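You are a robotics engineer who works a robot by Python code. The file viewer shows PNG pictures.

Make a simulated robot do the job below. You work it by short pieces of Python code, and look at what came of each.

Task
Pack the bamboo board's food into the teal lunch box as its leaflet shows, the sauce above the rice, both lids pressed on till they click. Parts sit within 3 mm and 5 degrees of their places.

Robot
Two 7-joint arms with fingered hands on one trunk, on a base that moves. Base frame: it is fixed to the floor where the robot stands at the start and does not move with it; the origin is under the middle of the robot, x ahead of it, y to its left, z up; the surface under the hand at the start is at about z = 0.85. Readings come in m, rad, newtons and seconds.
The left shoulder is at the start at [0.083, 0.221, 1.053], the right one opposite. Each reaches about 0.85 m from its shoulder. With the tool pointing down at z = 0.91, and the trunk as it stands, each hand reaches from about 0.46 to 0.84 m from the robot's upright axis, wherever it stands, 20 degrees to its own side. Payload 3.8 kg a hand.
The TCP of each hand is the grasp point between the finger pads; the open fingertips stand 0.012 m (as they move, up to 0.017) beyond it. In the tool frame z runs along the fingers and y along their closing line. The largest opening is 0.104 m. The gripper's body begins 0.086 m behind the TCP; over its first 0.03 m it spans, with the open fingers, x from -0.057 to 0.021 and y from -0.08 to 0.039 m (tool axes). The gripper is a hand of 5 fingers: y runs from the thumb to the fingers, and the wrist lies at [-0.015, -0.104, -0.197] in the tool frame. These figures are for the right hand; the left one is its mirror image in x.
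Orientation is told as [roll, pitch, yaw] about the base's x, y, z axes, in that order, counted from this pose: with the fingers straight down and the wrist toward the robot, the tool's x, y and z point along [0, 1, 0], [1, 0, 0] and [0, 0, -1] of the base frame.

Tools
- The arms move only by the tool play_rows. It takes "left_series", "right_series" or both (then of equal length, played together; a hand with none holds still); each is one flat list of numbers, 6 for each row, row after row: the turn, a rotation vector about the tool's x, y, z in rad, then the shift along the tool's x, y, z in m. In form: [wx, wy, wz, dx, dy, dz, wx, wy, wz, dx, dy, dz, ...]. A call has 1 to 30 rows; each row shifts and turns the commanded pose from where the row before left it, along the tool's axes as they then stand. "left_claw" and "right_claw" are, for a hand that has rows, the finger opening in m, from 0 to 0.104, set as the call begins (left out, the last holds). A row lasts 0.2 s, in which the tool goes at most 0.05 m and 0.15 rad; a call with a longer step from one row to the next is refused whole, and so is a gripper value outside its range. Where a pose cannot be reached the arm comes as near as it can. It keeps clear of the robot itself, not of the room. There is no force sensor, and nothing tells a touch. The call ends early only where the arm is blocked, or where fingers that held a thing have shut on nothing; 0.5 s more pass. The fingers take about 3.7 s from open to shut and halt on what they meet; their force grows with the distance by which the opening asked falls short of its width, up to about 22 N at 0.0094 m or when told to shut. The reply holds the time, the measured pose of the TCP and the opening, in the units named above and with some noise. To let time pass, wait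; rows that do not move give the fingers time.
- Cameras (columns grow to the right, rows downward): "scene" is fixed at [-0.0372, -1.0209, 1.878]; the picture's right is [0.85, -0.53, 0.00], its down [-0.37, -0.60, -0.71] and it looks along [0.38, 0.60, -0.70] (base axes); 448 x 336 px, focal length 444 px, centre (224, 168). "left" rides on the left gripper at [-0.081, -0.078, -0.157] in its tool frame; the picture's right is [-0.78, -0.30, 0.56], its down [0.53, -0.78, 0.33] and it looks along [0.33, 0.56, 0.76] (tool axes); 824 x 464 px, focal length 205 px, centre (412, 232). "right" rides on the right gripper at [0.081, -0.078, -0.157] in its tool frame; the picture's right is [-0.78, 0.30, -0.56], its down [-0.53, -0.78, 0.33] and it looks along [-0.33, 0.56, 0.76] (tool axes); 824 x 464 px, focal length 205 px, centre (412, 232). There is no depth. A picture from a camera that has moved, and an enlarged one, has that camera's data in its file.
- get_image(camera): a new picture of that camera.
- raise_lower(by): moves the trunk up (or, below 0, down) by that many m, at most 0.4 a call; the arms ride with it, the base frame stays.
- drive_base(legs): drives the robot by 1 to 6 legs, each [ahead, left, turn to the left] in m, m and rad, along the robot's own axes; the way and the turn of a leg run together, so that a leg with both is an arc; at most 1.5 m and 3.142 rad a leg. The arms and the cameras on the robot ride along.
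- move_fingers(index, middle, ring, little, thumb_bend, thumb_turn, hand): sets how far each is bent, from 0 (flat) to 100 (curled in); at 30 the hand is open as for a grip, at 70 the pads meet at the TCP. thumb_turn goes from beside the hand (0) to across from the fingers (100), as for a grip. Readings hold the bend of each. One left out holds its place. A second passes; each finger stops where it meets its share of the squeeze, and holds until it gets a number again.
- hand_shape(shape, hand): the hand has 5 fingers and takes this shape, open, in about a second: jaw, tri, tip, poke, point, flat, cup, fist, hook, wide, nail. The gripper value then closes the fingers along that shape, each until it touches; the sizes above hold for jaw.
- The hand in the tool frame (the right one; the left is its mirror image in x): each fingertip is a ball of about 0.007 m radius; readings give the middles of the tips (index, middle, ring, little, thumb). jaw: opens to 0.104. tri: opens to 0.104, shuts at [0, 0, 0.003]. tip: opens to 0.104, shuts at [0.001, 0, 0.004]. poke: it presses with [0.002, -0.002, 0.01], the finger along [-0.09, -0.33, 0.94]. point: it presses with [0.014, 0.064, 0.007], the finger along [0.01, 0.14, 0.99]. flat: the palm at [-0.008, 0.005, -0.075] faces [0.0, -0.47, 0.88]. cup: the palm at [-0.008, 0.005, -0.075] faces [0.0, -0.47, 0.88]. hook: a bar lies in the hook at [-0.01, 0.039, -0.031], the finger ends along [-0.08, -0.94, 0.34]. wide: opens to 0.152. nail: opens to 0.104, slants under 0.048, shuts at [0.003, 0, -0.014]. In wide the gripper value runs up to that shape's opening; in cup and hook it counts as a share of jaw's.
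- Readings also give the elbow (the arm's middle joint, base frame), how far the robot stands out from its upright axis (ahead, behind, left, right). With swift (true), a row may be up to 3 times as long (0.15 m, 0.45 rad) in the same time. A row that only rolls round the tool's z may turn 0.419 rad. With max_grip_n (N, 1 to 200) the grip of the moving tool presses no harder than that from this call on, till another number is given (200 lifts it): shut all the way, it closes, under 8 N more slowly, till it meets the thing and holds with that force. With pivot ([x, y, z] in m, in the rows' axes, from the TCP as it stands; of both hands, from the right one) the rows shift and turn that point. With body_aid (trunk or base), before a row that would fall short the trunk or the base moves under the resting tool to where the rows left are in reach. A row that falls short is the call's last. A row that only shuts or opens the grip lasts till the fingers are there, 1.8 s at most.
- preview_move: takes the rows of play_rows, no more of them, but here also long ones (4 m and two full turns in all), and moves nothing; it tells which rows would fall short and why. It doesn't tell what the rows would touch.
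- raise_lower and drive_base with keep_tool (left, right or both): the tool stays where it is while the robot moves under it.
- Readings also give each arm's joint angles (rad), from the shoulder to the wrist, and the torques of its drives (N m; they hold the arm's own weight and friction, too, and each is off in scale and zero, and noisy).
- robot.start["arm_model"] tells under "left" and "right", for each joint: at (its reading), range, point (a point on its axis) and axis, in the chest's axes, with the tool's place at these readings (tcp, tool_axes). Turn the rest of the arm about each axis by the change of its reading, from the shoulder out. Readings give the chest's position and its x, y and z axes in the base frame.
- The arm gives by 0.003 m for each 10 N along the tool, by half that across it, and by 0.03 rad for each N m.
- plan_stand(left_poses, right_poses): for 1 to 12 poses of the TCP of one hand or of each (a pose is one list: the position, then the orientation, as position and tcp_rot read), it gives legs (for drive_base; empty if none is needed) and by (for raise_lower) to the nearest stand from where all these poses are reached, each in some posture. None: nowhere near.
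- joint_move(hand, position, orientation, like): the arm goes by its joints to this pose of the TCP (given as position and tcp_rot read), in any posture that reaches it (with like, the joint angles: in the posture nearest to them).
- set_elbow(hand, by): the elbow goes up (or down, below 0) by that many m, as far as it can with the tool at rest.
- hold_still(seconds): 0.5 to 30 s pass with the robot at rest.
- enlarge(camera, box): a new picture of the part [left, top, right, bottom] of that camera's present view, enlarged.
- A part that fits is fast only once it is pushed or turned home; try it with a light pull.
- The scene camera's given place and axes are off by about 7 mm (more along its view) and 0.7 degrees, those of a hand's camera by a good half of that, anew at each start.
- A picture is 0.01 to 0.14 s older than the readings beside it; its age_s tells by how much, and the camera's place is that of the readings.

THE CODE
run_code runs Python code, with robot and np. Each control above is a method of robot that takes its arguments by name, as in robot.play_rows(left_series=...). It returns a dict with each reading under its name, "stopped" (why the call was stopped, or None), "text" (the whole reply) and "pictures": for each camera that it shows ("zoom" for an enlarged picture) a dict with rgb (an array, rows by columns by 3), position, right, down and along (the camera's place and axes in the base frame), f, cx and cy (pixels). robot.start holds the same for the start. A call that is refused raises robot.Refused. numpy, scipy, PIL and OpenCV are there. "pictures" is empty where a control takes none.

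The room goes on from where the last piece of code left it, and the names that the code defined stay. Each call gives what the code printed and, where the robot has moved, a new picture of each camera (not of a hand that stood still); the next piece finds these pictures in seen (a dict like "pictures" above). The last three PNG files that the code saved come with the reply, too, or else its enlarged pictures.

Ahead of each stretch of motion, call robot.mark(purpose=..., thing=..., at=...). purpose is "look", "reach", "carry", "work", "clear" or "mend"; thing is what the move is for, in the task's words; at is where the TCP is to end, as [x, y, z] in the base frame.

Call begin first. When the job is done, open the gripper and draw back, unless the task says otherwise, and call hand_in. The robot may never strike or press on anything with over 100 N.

Request:
begin()

```text
The code runs in /workdir/runs/start0.
clock: 0.0
left_position: [0.4745, 0.1162, 1.1263]
left_tcp_rot: [0.001, 0.0, -0.002]
left_gripper_width: 0.1039
left_shape: jaw
left_bend: [30.0, 30.0, 30.0, 30.0, 30.0, 97.0]
left_fingertips: [[-0.0061, 0.0578, 0.0028], [0.0112, 0.0586, 0.0042], [0.0281, 0.0597, 0.0004], [0.0426, 0.0572, -0.0186], [0.0, -0.0593, 0.0021]]
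left_joint angles: [2.025, 0.665, -0.925, 1.92, 1.337, -2.011, 1.087]
left_joint torques: [14.48, -0.83, 6.8, -1.15, -1.03, 0.32, 0.17]
left_elbow: [0.3206, 0.3842, 1.1174]
right_position: [0.37, -0.3402, 1.0932]
right_tcp_rot: [0.0, 0.001, 0.0]
right_gripper_width: 0.1038
right_shape: jaw
right_bend: [30.0, 30.0, 30.0, 30.0, 30.0, 97.0]
right_fingertips: [[0.0062, 0.058, 0.0029], [-0.011, 0.0587, 0.004], [-0.0283, 0.0592, -0.0002], [-0.0426, 0.0569, -0.0183], [0.0, -0.0592, 0.0022]]
right_joint angles: [1.164, 2.138, -0.223, 2.227, 2.061, -1.306, 0.45]
right_joint torques: [3.21, 3.77, 4.33, -3.65, -0.25, 0.69, -0.01]
right_elbow: [-0.0184, -0.4735, 1.1677]
trunk travel left (down, up): [-0.142, 0.314]
robot x, y, heading: [0.0015, 0.0006, 0.001]
stands out: [0.551, 0.316, 0.459, 0.549]
chest position: [0.0456, -0.0007, 1.0625]
chest axes: [[0.9669, 0.0, -0.2553], [0.0, 1.0, 0.0], [0.2553, 0.0, 0.9669]]
at 0 s; pictures: scene, right, left
```

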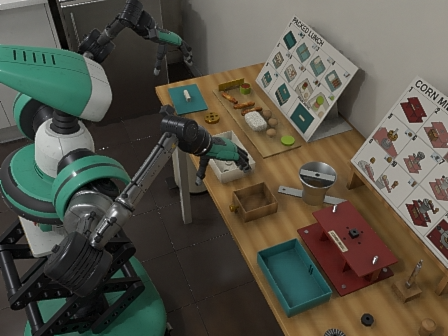

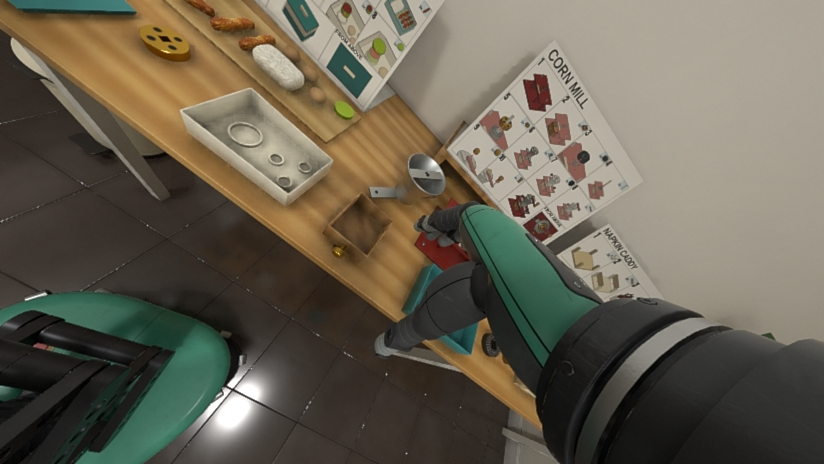

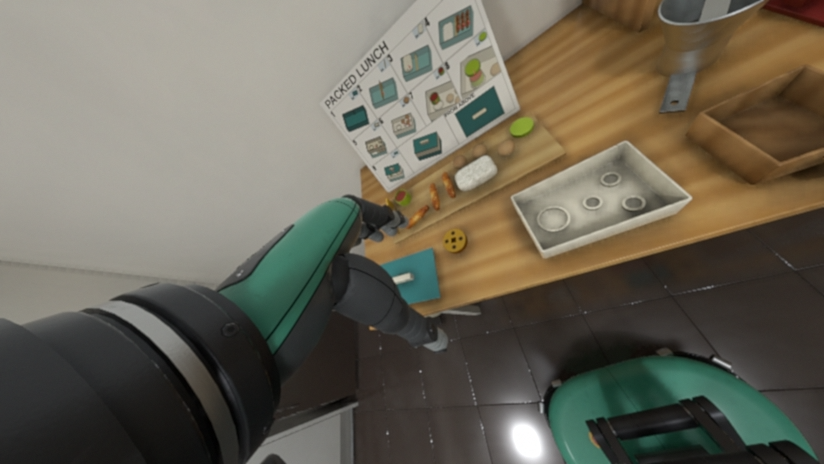

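```python
from PIL import Image
import json
def save(p,name,scale=1):
    im=Image.fromarray(np.asarray(p['rgb']).astype(np.uint8))
    if scale!=1: im=im.resize((int(im.width*scale),int(im.height*scale)),Image.LANCZOS)
    im.save(name)
r=robot.enlarge(camera='left',box=[315,0,535,200])
print(r['text']); print({k:(v if k!='rgb' else v.shape) for k,v in r['pictures']['zoom'].items()})
save(r['pictures']['zoom'],'a.png')
r=robot.enlarge(camera='scene',box=[250,10,370,145])
save(r['pictures']['zoom'],'b.png')
print(robot.start.keys())
print(robot.start['arm_model'])
```

```text
2.32 times; it has an f, cx and cy of its own
{'position': array([0.3977, 0.0352, 1.2827]), 'right': array([-0.2955, -0.7752, -0.5584]), 'down': array([-0.7767,  0.5352, -0.3321]), 'along': array([ 0.5562,  0.3356, -0.7603]), 'f': 475.9, 'cx': 381.8, 'cy': 538.2, 'age_s': 0.033, 'rgb': (464, 824, 3)}
dict_keys(['stopped', 'text', 'clock', 'left_position', 'left_tcp_rot', 'left_gripper_width', 'left_shape', 'left_bend', 'left_fingertips', 'left_joint angles', 'left_joint torques', 'left_elbow', 'right_position', 'right_tcp_rot', 'right_gripper_width', 'right_shape', 'right_bend', 'right_fingertips', 'right_joint angles', 'right_joint torques', 'right_elbow', 'trunk travel left (down, up)', 'robot x, y, heading', 'stands out', 'chest position', 'chest axes', 'pictures', 'arm_model'])
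{'left': {'at': [2.02493, 0.66514, -0.92468, 1.92004, 1.33779, -2.0101, 1.08769], 'range': [[-1.15192, 2.96706], [-0.40143, 2.56563], [-2.56563, 2.56563], [0.03491, 2.51327], [-2.86234, 2.86234], [-2.00713, 2.00713], [-3.00197, 3.00197]], 'point': [[0.0397, 0.1521, 0.0002], [0.0397, 0.2211, 0.0002], [0.1016, 0.2752, 0.0304], [0.2514, 0.3828, 0.1234], [0.2651, 0.3095, 0.203], [0.2486, 0.1307, 0.3353], [0.2918, 0.1307, 0.3013]], 'axis': [[0.0, -1.0, 0.0], [-0.4389, 0.0, 0.8985], [-0.707, -0.6172, -0.3453], [0.6843, -0.4737, -0.5544], [0.0741, 0.8015, -0.5934], [-0.5478, -0.4646, -0.6958], [-0.7857, 0.0, 0.6186]], 'slides': [False, False, False, False, False, False, False], 'tcp': [0.3999, 0.1157, 0.1713], 'tool_axes': [[0.0, 1.0, 0.0], [0.9669, 0.0, 0.2552], [0.2552, 0.0, -0.9669]]}, 'right': {'at': [1.16379, 2.13873, -0.22393, 2.22704, 2.06106, -1.30568, 0.45012], 'range': [[-1.15192, 2.96706], [-0.40143, 2.56563], [-2.56563, 2.56563], [0.03491, 2.51327], [-2.86234, 2.86234], [-2.00713, 2.00713], [-3.00197, 3.00197]], 'point': [[0.0397, -0.152, 0.0002], [0.0397, -0.2211, 0.0002], [-0.0036, -0.2949, 0.0189], [-0.0881, -0.4708, 0.0867], [-0.0116, -0.4486, 0.1612], [0.1542, -0.355, 0.2773], [0.1974, -0.355, 0.2433]], 'axis': [[0.0, -1.0, 0.0], [-0.3957, 0.0, -0.9184], [-0.494, -0.843, 0.2129], [-0.667, 0.5245, 0.5291], [0.7433, 0.4197, 0.5209], [0.2689, -0.9005, 0.3418], [0.7859, 0.0, -0.6183]], 'slides': [False, False, False, False, False, False, False], 'tcp': [0.3056, -0.34, 0.1133], 'tool_axes': [[0.0002, 1.0, 0.0002], [0.9668, -0.0002, 0.2555], [0.2555, 0.0001, -0.9668]]}}
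at 0 s; pictures: a.png, b.png
```

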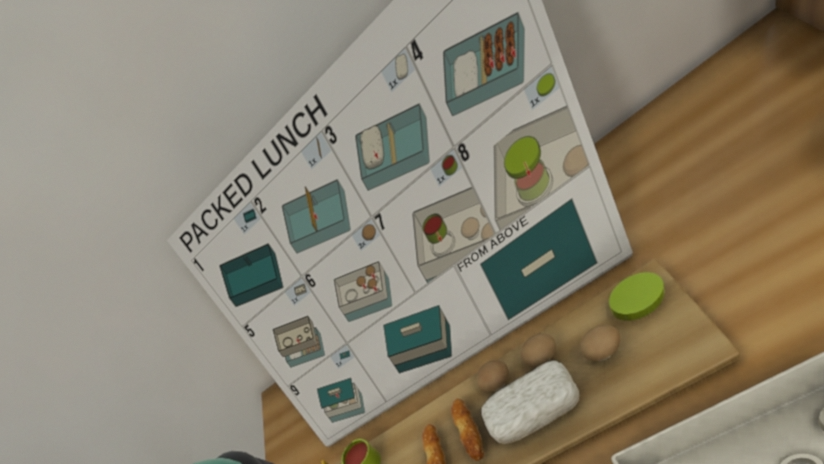

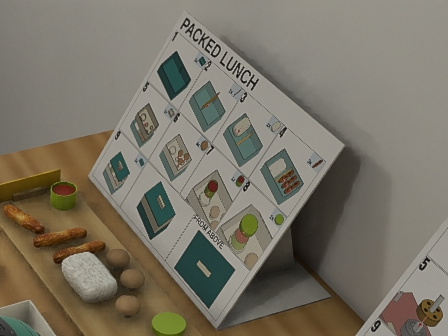

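```python
def zoom(cam,box,name=None,scale=1):
    r=robot.enlarge(camera=cam,box=box)
    p=r['pictures']['zoom']
    if name: save(p,name,scale)
    return p
zoom('left',[330,55,420,135],'a.png',1.5)
zoom('left',[395,0,495,85],'b.png',1.5)
zoom('left',[385,60,505,140],'c.png',1.5)
```

```text
at 0 s; pictures: a.png, b.png, c.png
```

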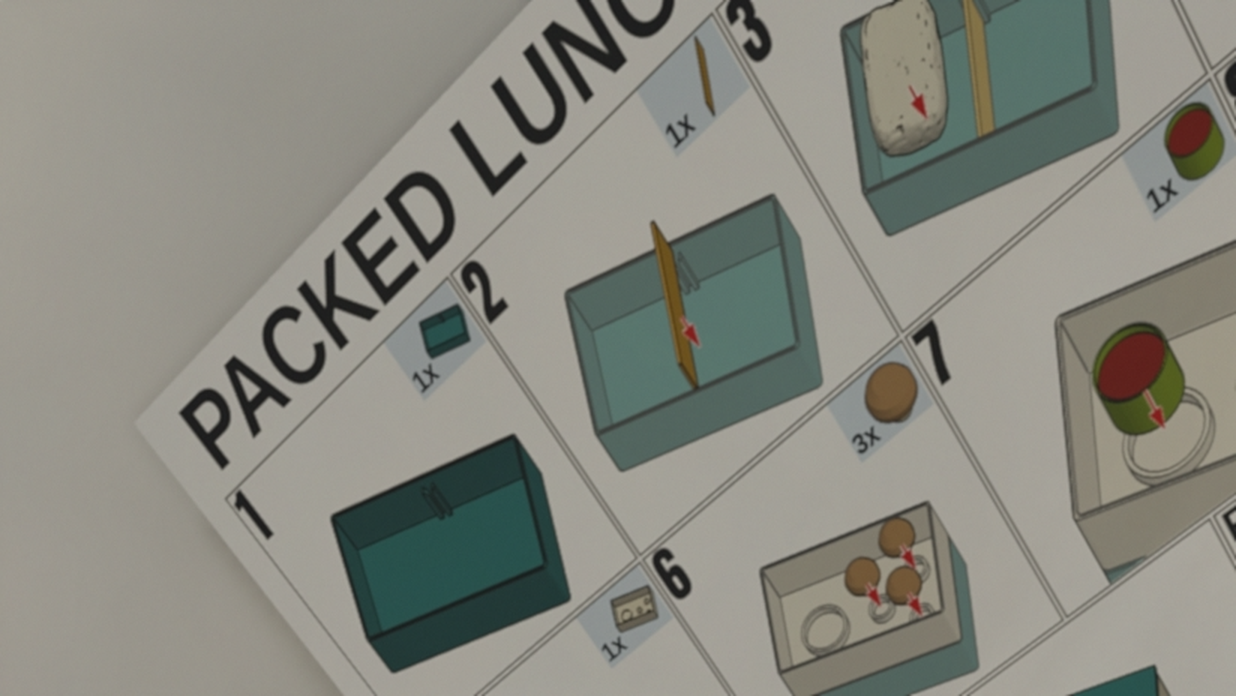

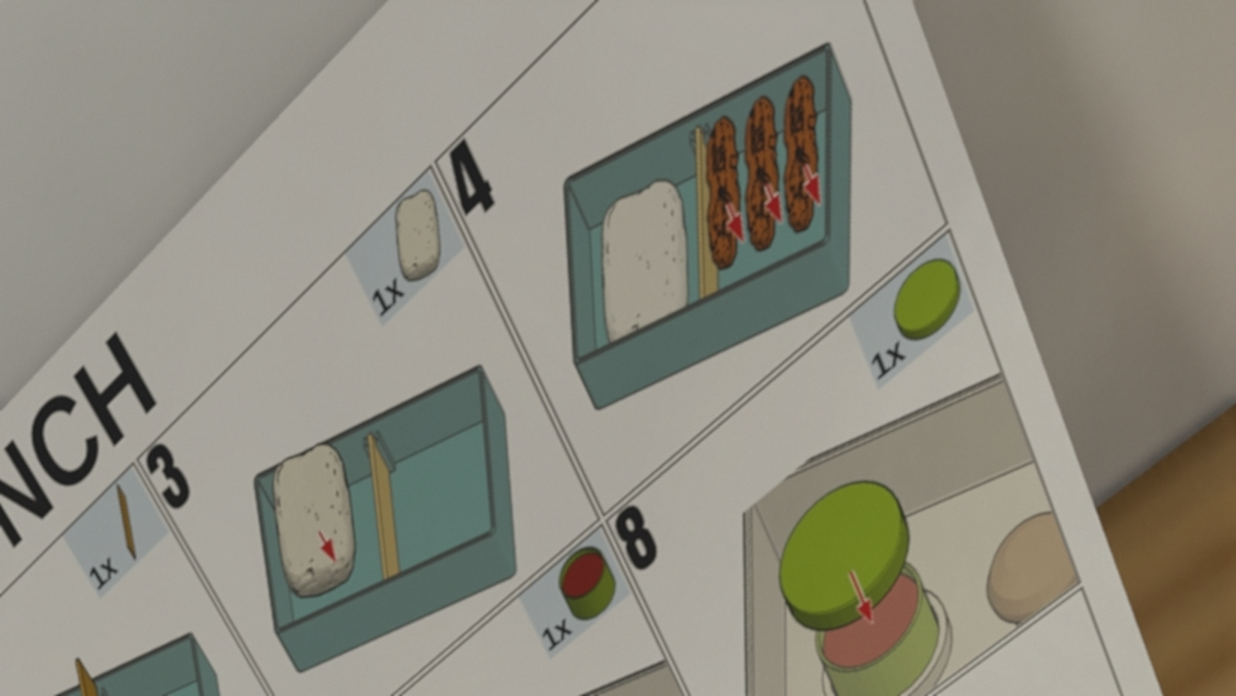

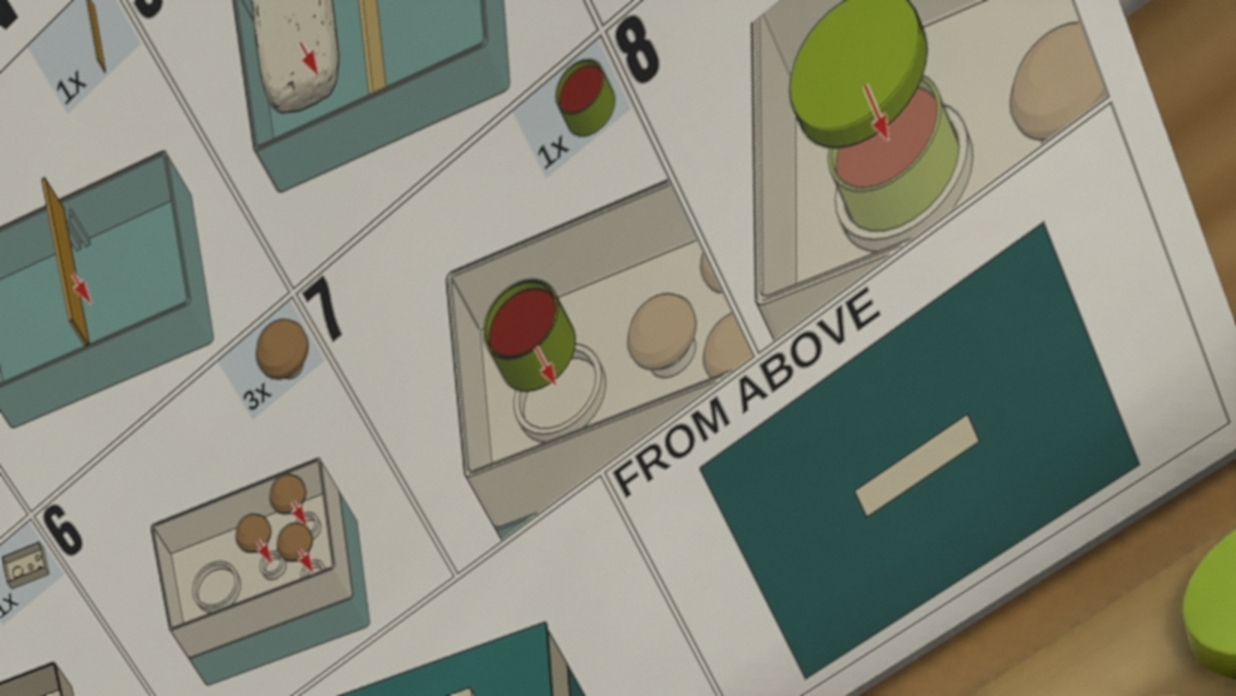

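```python
zoom('scene',[205,70,305,150],'a.png',2.2)
zoom('scene',[245,230,345,320],'b.png',2.2)
zoom('scene',[160,70,260,190],'c.png',2.2)
```

```text
at 0 s; pictures: a.png, b.png, c.png
```

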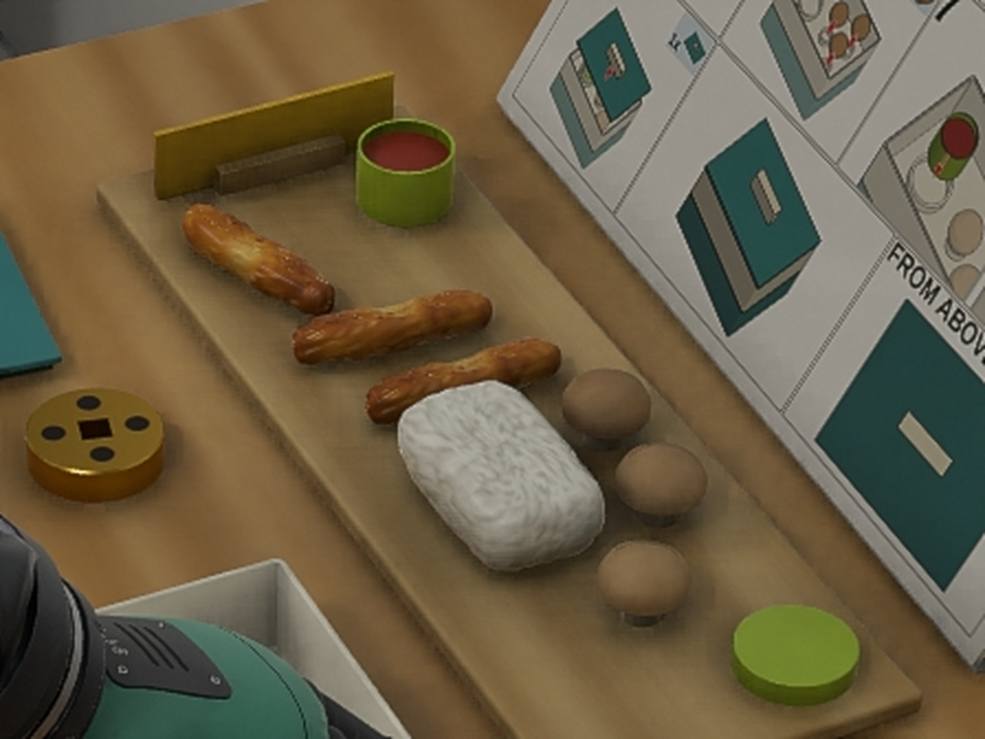

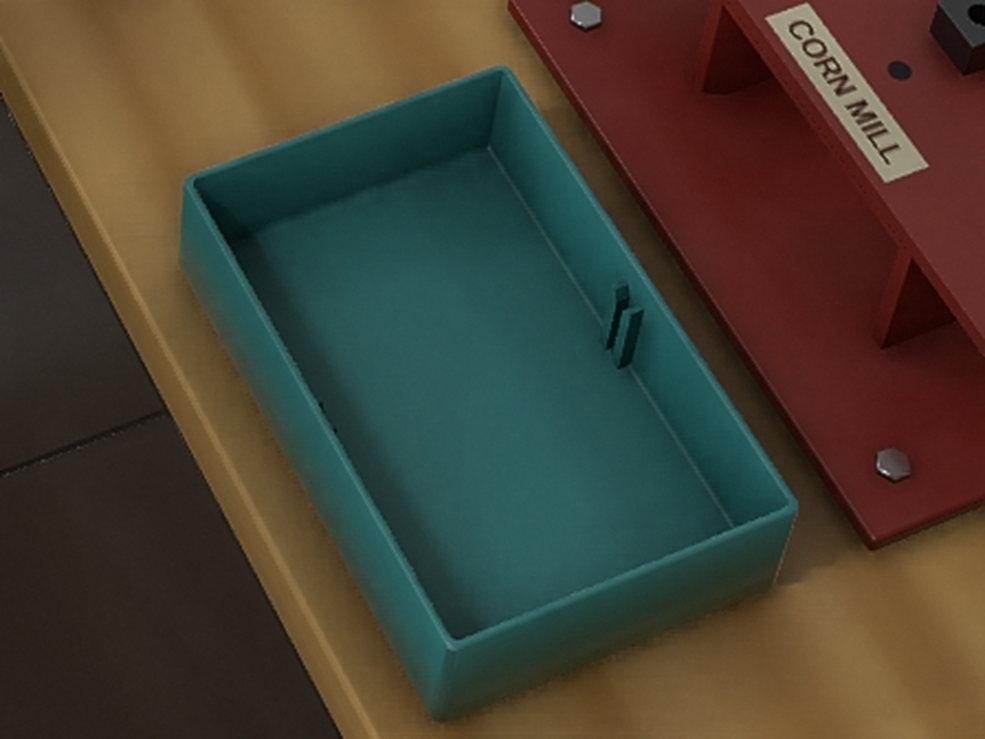

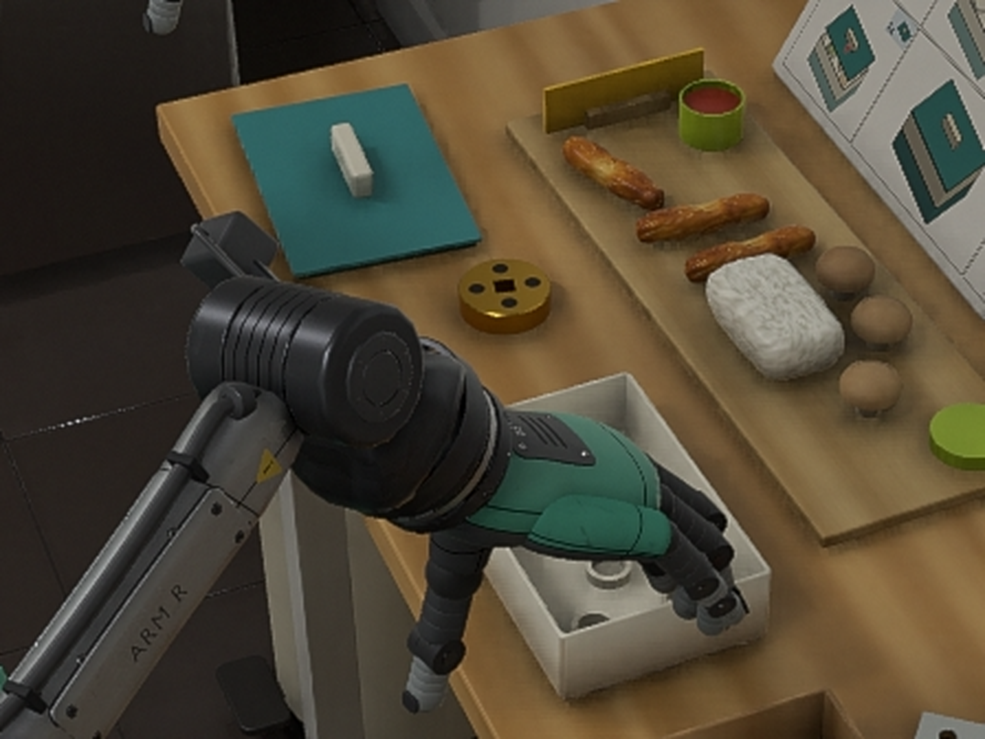

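```python
import cv2, pickle
from scipy.spatial.transform import Rotation as Rot
def ray(p,u,v):
    d=np.array(p['along'])+np.array(p['right'])*(u-p['cx'])/p['f']+np.array(p['down'])*(v-p['cy'])/p['f']
    return np.array(p['position']),d/np.linalg.norm(d)
def onz(p,u,v,z):
    o,d=ray(p,u,v); return o+d*(z-o[2])/d[2]
def proj(p,X):
    X=np.atleast_2d(X)-np.array(p['position'])
    a=X@np.array(p['along'])
    return np.stack([p['cx']+p['f']*(X@np.array(p['right']))/a,p['cy']+p['f']*(X@np.array(p['down']))/a],-1)
def tri(*obs):
    A=np.zeros((3,3));b=np.zeros(3);rs=[]
    for p,u,v in obs:
        o,d=ray(p,u,v);M=np.eye(3)-np.outer(d,d);A+=M;b+=M@o;rs.append((M,o))
    X=np.linalg.solve(A,b)
    return X,[round(float(np.linalg.norm(M@(X-o))),4) for M,o in rs]
S0=robot.start['pictures']
for k,p in S0.items(): print(k,{a:b for a,b in p.items() if a!='rgb'})
np.set_printoptions(precision=4,suppress=True)
Z={}
Z['l_tray']=zoom('left',[500,135,700,265],'a.png',1.5)
Z['r_tray']=zoom('right',[170,80,345,210],'b.png',1.5)
Z['r_board']=zoom('right',[170,0,370,140],'c.png',1.5)
for k,p in Z.items(): print(k,p['f'],p['cx'],p['cy'])
```

```text
scene {'position': array([-0.0372, -1.0209,  1.878 ]), 'right': array([ 0.8472, -0.5313,  0.    ]), 'down': array([-0.3735, -0.5956, -0.7112]), 'along': array([ 0.3779,  0.6025, -0.703 ]), 'f': 444.1, 'cx': 224.0, 'cy': 168.0, 'age_s': 0.034}
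right {'position': array([ 0.2916, -0.2589,  1.2504]), 'right': array([ 0.2959, -0.7758,  0.5573]), 'down': array([-0.7773, -0.5347, -0.3316]), 'along': array([ 0.5552, -0.3351, -0.7612]), 'f': 205.1, 'cx': 412.0, 'cy': 232.0, 'age_s': 0.014}
left {'position': array([0.3977, 0.0352, 1.2827]), 'right': array([-0.2955, -0.7752, -0.5584]), 'down': array([-0.7767,  0.5352, -0.3321]), 'along': array([ 0.5562,  0.3356, -0.7603]), 'f': 205.1, 'cx': 412.0, 'cy': 232.0, 'age_s': 0.033}
l_tray 732.2 -259.0 346.2
r_tray 732.2 963.4 542.5
r_board 679.9 882.6 768.9
at 0 s; pictures: a.png, b.png, c.png
```

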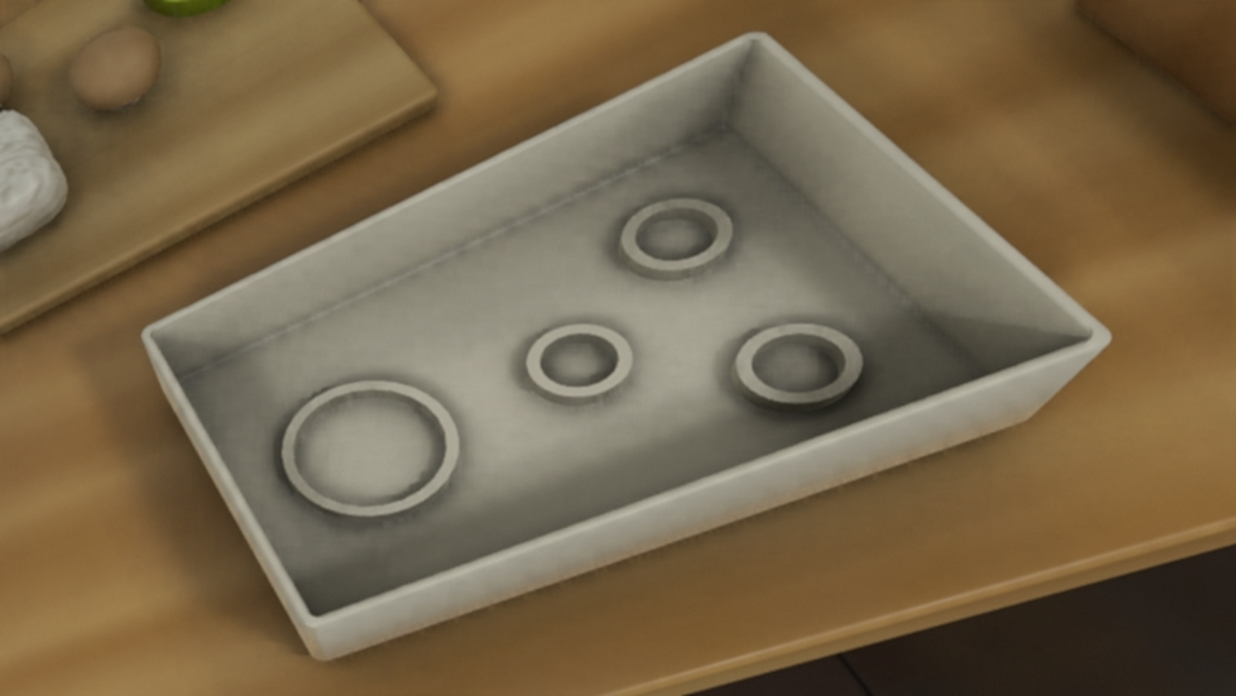

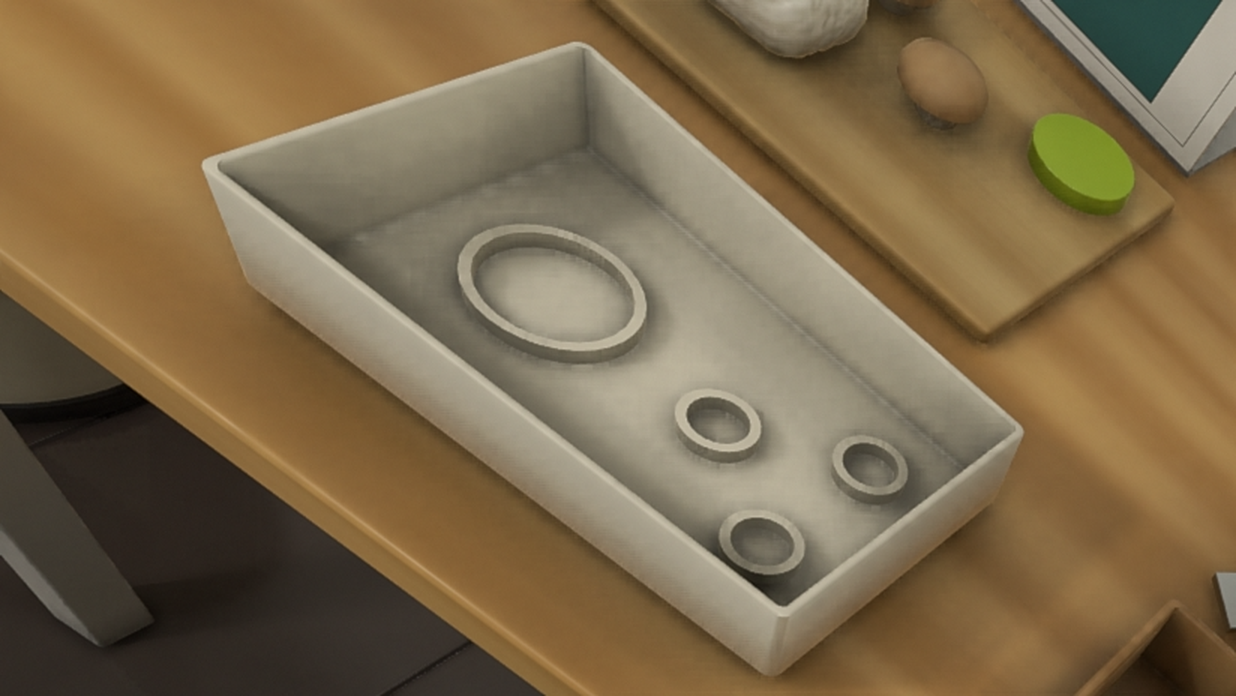

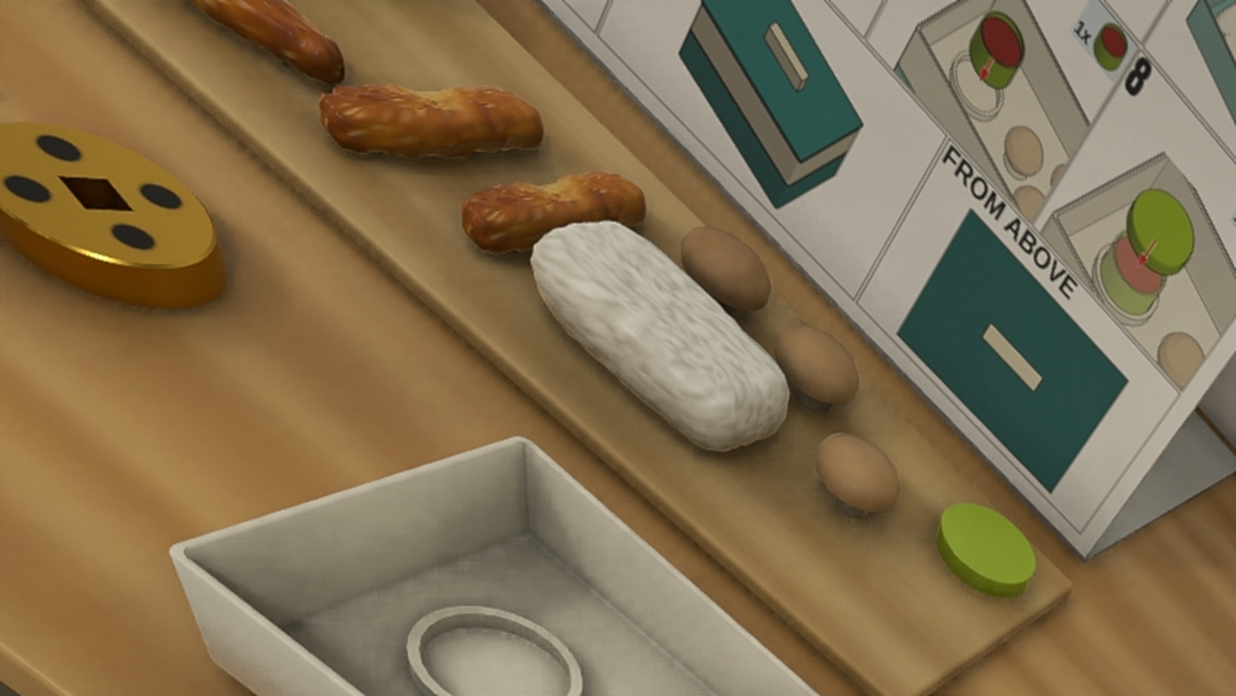

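```python
import time
SZ={'scene':(448,336),'left':(824,464),'right':(824,464)}
def mosaic(cam,k=4,region=None):
    W,H=SZ[cam]; w,h=W/k,H/k
    base=None; out=np.zeros((H*k,W*k,3),np.uint8)
    for j in range(k):
        for i in range(k):
            box=[i*w,j*h,(i+1)*w,(j+1)*h]
            if region is not None and (box[2]<=region[0] or box[0]>=region[2] or box[3]<=region[1] or box[1]>=region[3]): continue
            p=robot.enlarge(camera=cam,box=[int(round(b)) for b in box])['pictures']['zoom']
            out[j*H:(j+1)*H,i*W:(i+1)*W]=p['rgb']
            base=dict(p); base['cx']=p['cx']+i*W; base['cy']=p['cy']+j*H
    base['rgb']=out
    return base
t=time.time()
M0={c:mosaic(c) for c in ['scene','left','right']}
print(time.time()-t,[(p['f'],p['cx'],p['cy']) for p in M0.values()])
pickle.dump((M0,Z),open('m0.pkl','wb'))
L=Z['l_tray'];Rr=Z['r_tray']
def t2(a,b,s=1.5): 
    X,e=tri((L,a[0]/s,a[1]/s),(Rr,b[0]/s,b[1]/s)); return X,e
for n,a,b in [('far-left',(143,330),(581,42)),('far-right',(759,32),(1024,431)),('near-right',(1112,336),(783,616)),('near-left',(313,628),(201,163)),
  ('bigring',(370,447),(553,287)),('r1',(579,359),(717,420)),('r2',(677,234),(870,464)),('r3',(798,363),(762,541)),('bot nl',(320,660),(247,282)),('bot nr',(1030,418),(772,677)),('board',(438,92),(986,333))]:
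    print(n,*t2(a,b))
```

```text
30.083178997039795 [(1776.4, 896.0, 672.0), (820.5, 1648.0, 928.0), (820.5, 1648.0, 928.0)]
far-left [ 0.616  -0.0172  0.8915] [0.0015, 0.0015]
far-right [ 0.5904 -0.197   0.8914] [0.0009, 0.0009]
near-right [ 0.4714 -0.1803  0.8923] [0.0014, 0.0014]
near-left [ 0.4961 -0.0009  0.8917] [0.0004, 0.0004]
bigring [ 0.5493 -0.0533  0.8569] [0.0011, 0.0011]
r1 [ 0.5413 -0.1148  0.8565] [0.0013, 0.0013]
r2 [ 0.5618 -0.1588  0.8568] [0.001, 0.001]
r3 [ 0.5093 -0.1515  0.8565] [0.0009, 0.0009]
bot nl [ 0.497  -0.0006  0.8447] [0.001, 0.001]
bot nr [ 0.4715 -0.1801  0.8455] [0.0004, 0.0004]
board [ 0.6599 -0.153   0.847 ] [0.0013, 0.0013]
at 0 s; pictures: 058_zoom.png, 059_zoom.png, 060_zoom.png
```

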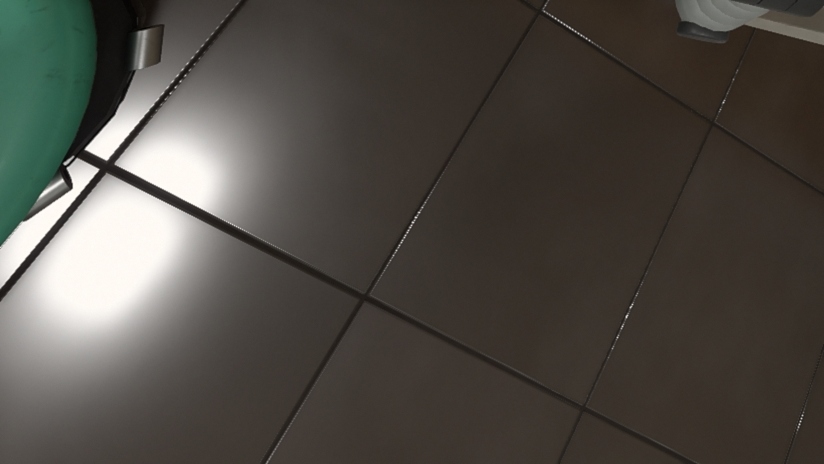

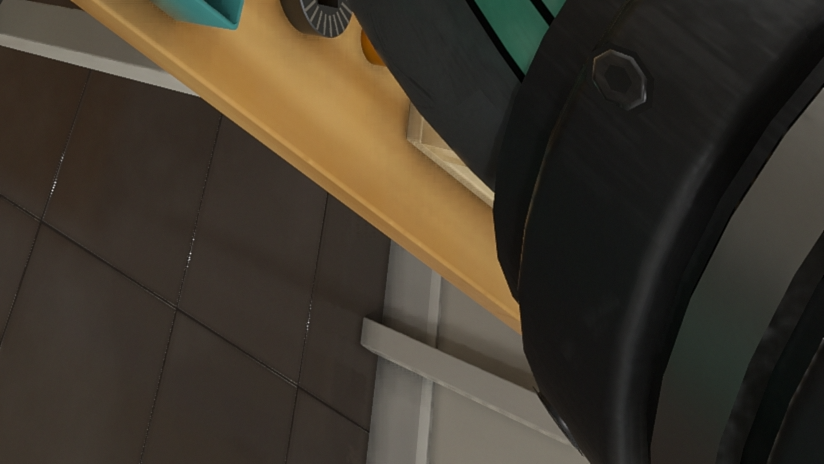

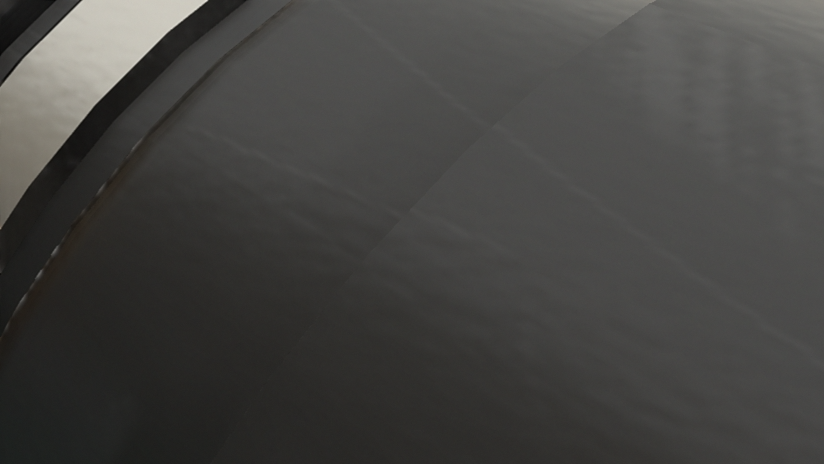

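```python
def ortho(p,x0,x1,y0,y1,z,res=0.001,grid=0.05,name=None):
    xs=np.arange(x1,x0,-res); ys=np.arange(y1,y0,-res)
    X,Y=np.meshgrid(xs,ys,indexing='ij')
    P=np.stack([X,Y,np.full_like(X,z)],-1).reshape(-1,3)
    uv=proj(p,P).reshape(len(xs),len(ys),2).astype(np.float32)
    im=cv2.remap(np.ascontiguousarray(p['rgb']).astype(np.uint8),uv[...,0]-0.5,uv[...,1]-0.5,cv2.INTER_CUBIC)
    if grid:
        ov=im.copy()
        for x in np.arange(np.ceil(x0/grid)*grid,x1,grid):
            r=int(round((x1-x)/res)); cv2.line(ov,(0,r),(im.shape[1],r),(255,255,255),1)
        for y in np.arange(np.ceil(y0/grid)*grid,y1,grid):
            c=int(round((y1-y)/res)); cv2.line(ov,(c,0),(c,im.shape[0]),(255,255,255),1)
        im=cv2.addWeighted(ov,0.3,im,0.7,0)
        for x in np.arange(np.ceil(x0/grid)*grid,x1,grid):
            r=int(round((x1-x)/res)); cv2.putText(im,'%.2f'%x,(2,r-2),0,0.4,(255,255,0),1)
        for y in np.arange(np.ceil(y0/grid)*grid,y1,grid):
            c=int(round((y1-y)/res)); cv2.putText(im,'%.2f'%y,(c+2,12),0,0.4,(255,255,0),1)
    if name: Image.fromarray(im).save(name)
    return im
ortho(M0['scene'],0.3,1.0,-0.95,0.45,0.842,res=0.001,name='a.png');
ortho(M0['left'],0.4,0.95,-0.35,0.45,0.85,res=0.0006,name='b.png');
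save(M0['scene'],'c.png',0.8)
```

```text
at 0 s; pictures: a.png, b.png, c.png
```

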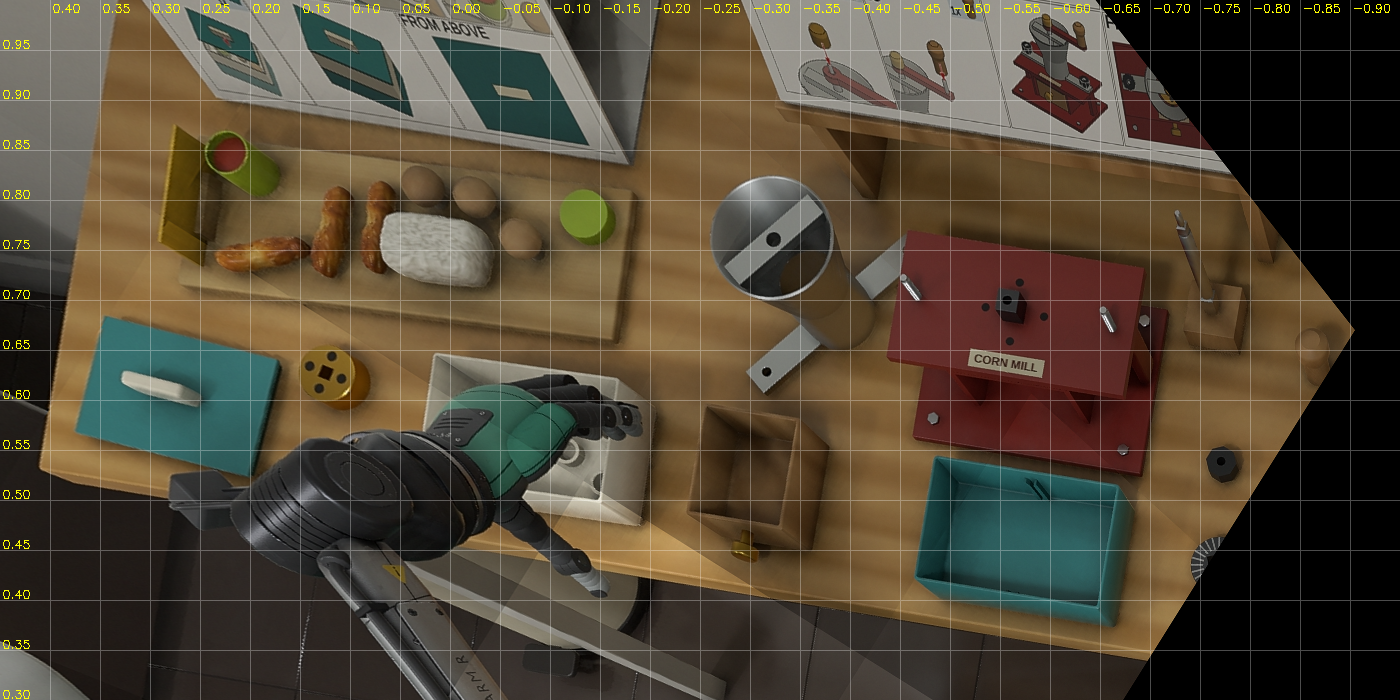

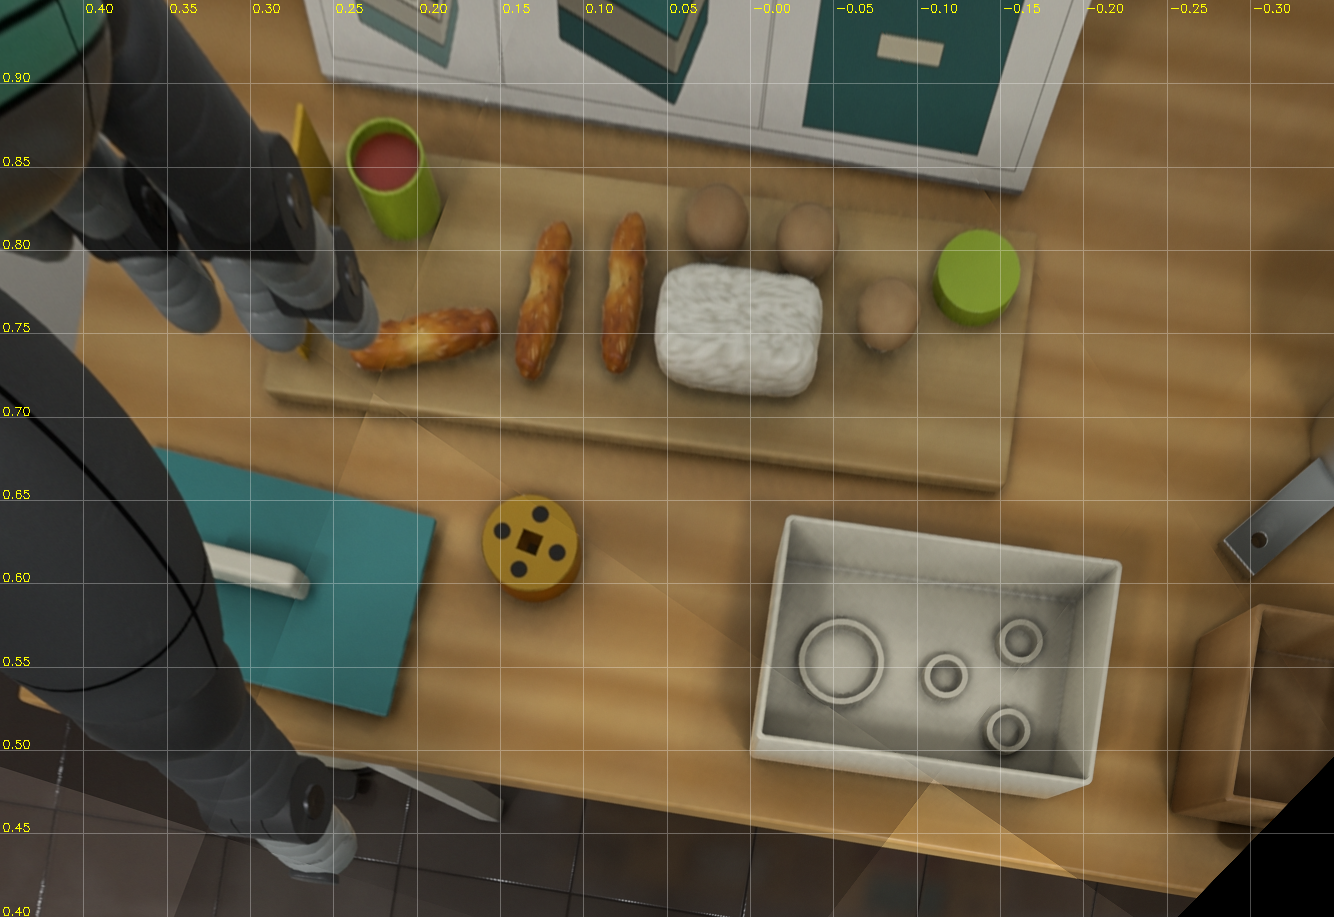

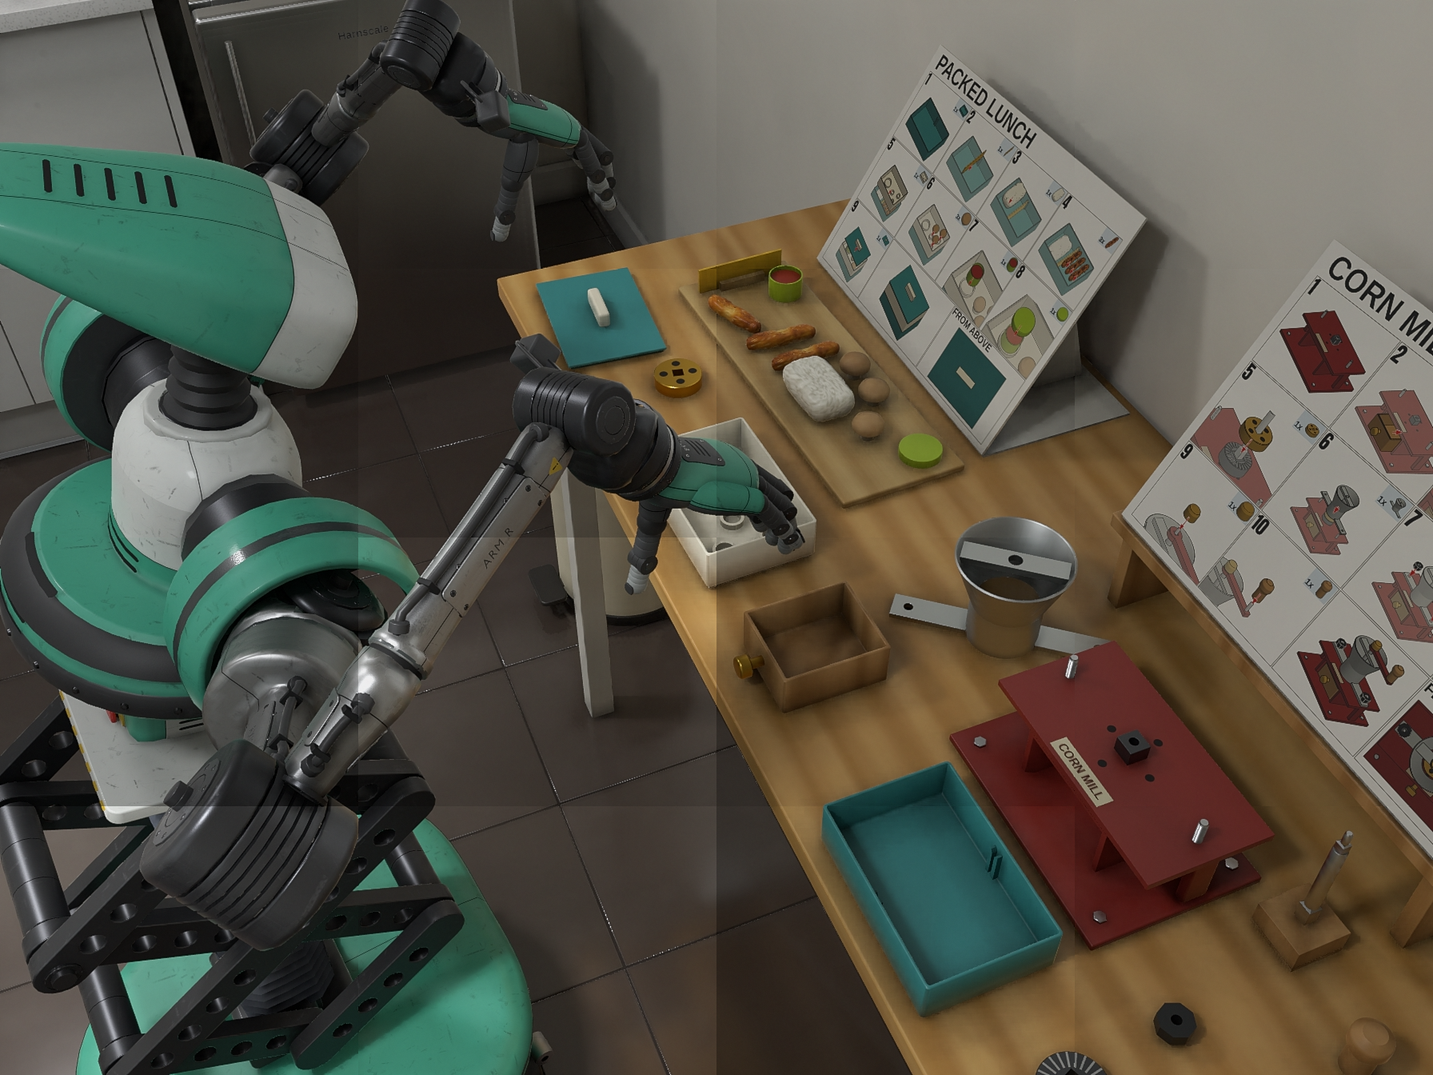

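```python
def mosaic6(cam,region,k=6):
    # sharp picture of a region, stitched from enlarged tiles
    W,H=SZ[cam]; w,h=W/k,H/k
    l,t,r,b=region
    OW,OH=int((r-l)*k),int((b-t)*k)
    acc=np.zeros((OH,OW,3),np.float32); wt=np.zeros((OH,OW),np.float32)
    nx=max(1,int(np.ceil((r-l-4)/(w-4)))); ny=max(1,int(np.ceil((b-t-4)/(h-4))))
    f0={'scene':444.1,'left':205.125,'right':205.125}[cam]
    F=f0*k; CX=(W/2-l)*k; CY=(H/2-t)*k
    for y0 in (np.linspace(t,b-h,ny) if ny>1 else [(t+b-h)/2]):
        for x0 in (np.linspace(l,r-w,nx) if nx>1 else [(l+r-w)/2]):
            x0=float(np.clip(x0,0,W-w)); y0=float(np.clip(y0,0,H-h))
            box=[int(np.floor(x0)),int(np.floor(y0)),min(W,int(np.ceil(x0+w))),min(H,int(np.ceil(y0+h)))]
            p=robot.enlarge(camera=cam,box=box)['pictures']['zoom']
            s=F/p['f']
            A=np.array([[s,0,CX-s*p['cx']+0.5*s-0.5],[0,s,CY-s*p['cy']+0.5*s-0.5]])
            m=np.minimum.outer(np.minimum(np.arange(H),np.arange(H)[::-1]),np.minimum(np.arange(W),np.arange(W)[::-1])).astype(np.float32)+0.01
            mm=cv2.warpAffine(m,A,(OW,OH))
            acc+=cv2.warpAffine(p['rgb'].astype(np.float32),A,(OW,OH),flags=cv2.INTER_CUBIC,borderMode=cv2.BORDER_REPLICATE)*mm[...,None]; wt+=mm
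    q=dict(p); q.update(f=F,cx=CX,cy=CY,cam=cam,rgb=np.clip(acc/np.maximum(wt,1e-6)[...,None],0,255).astype(np.uint8))
    return q
Z['l_leaf']=mosaic6('left',[315,0,530,200])
Z['s_leaf']=mosaic6('scene',[250,10,362,145])
save(Z['l_leaf'],'a.png'); save(Z['s_leaf'],'b.png',1.5)
```

```text
at 0 s; pictures: a.png, b.png
```

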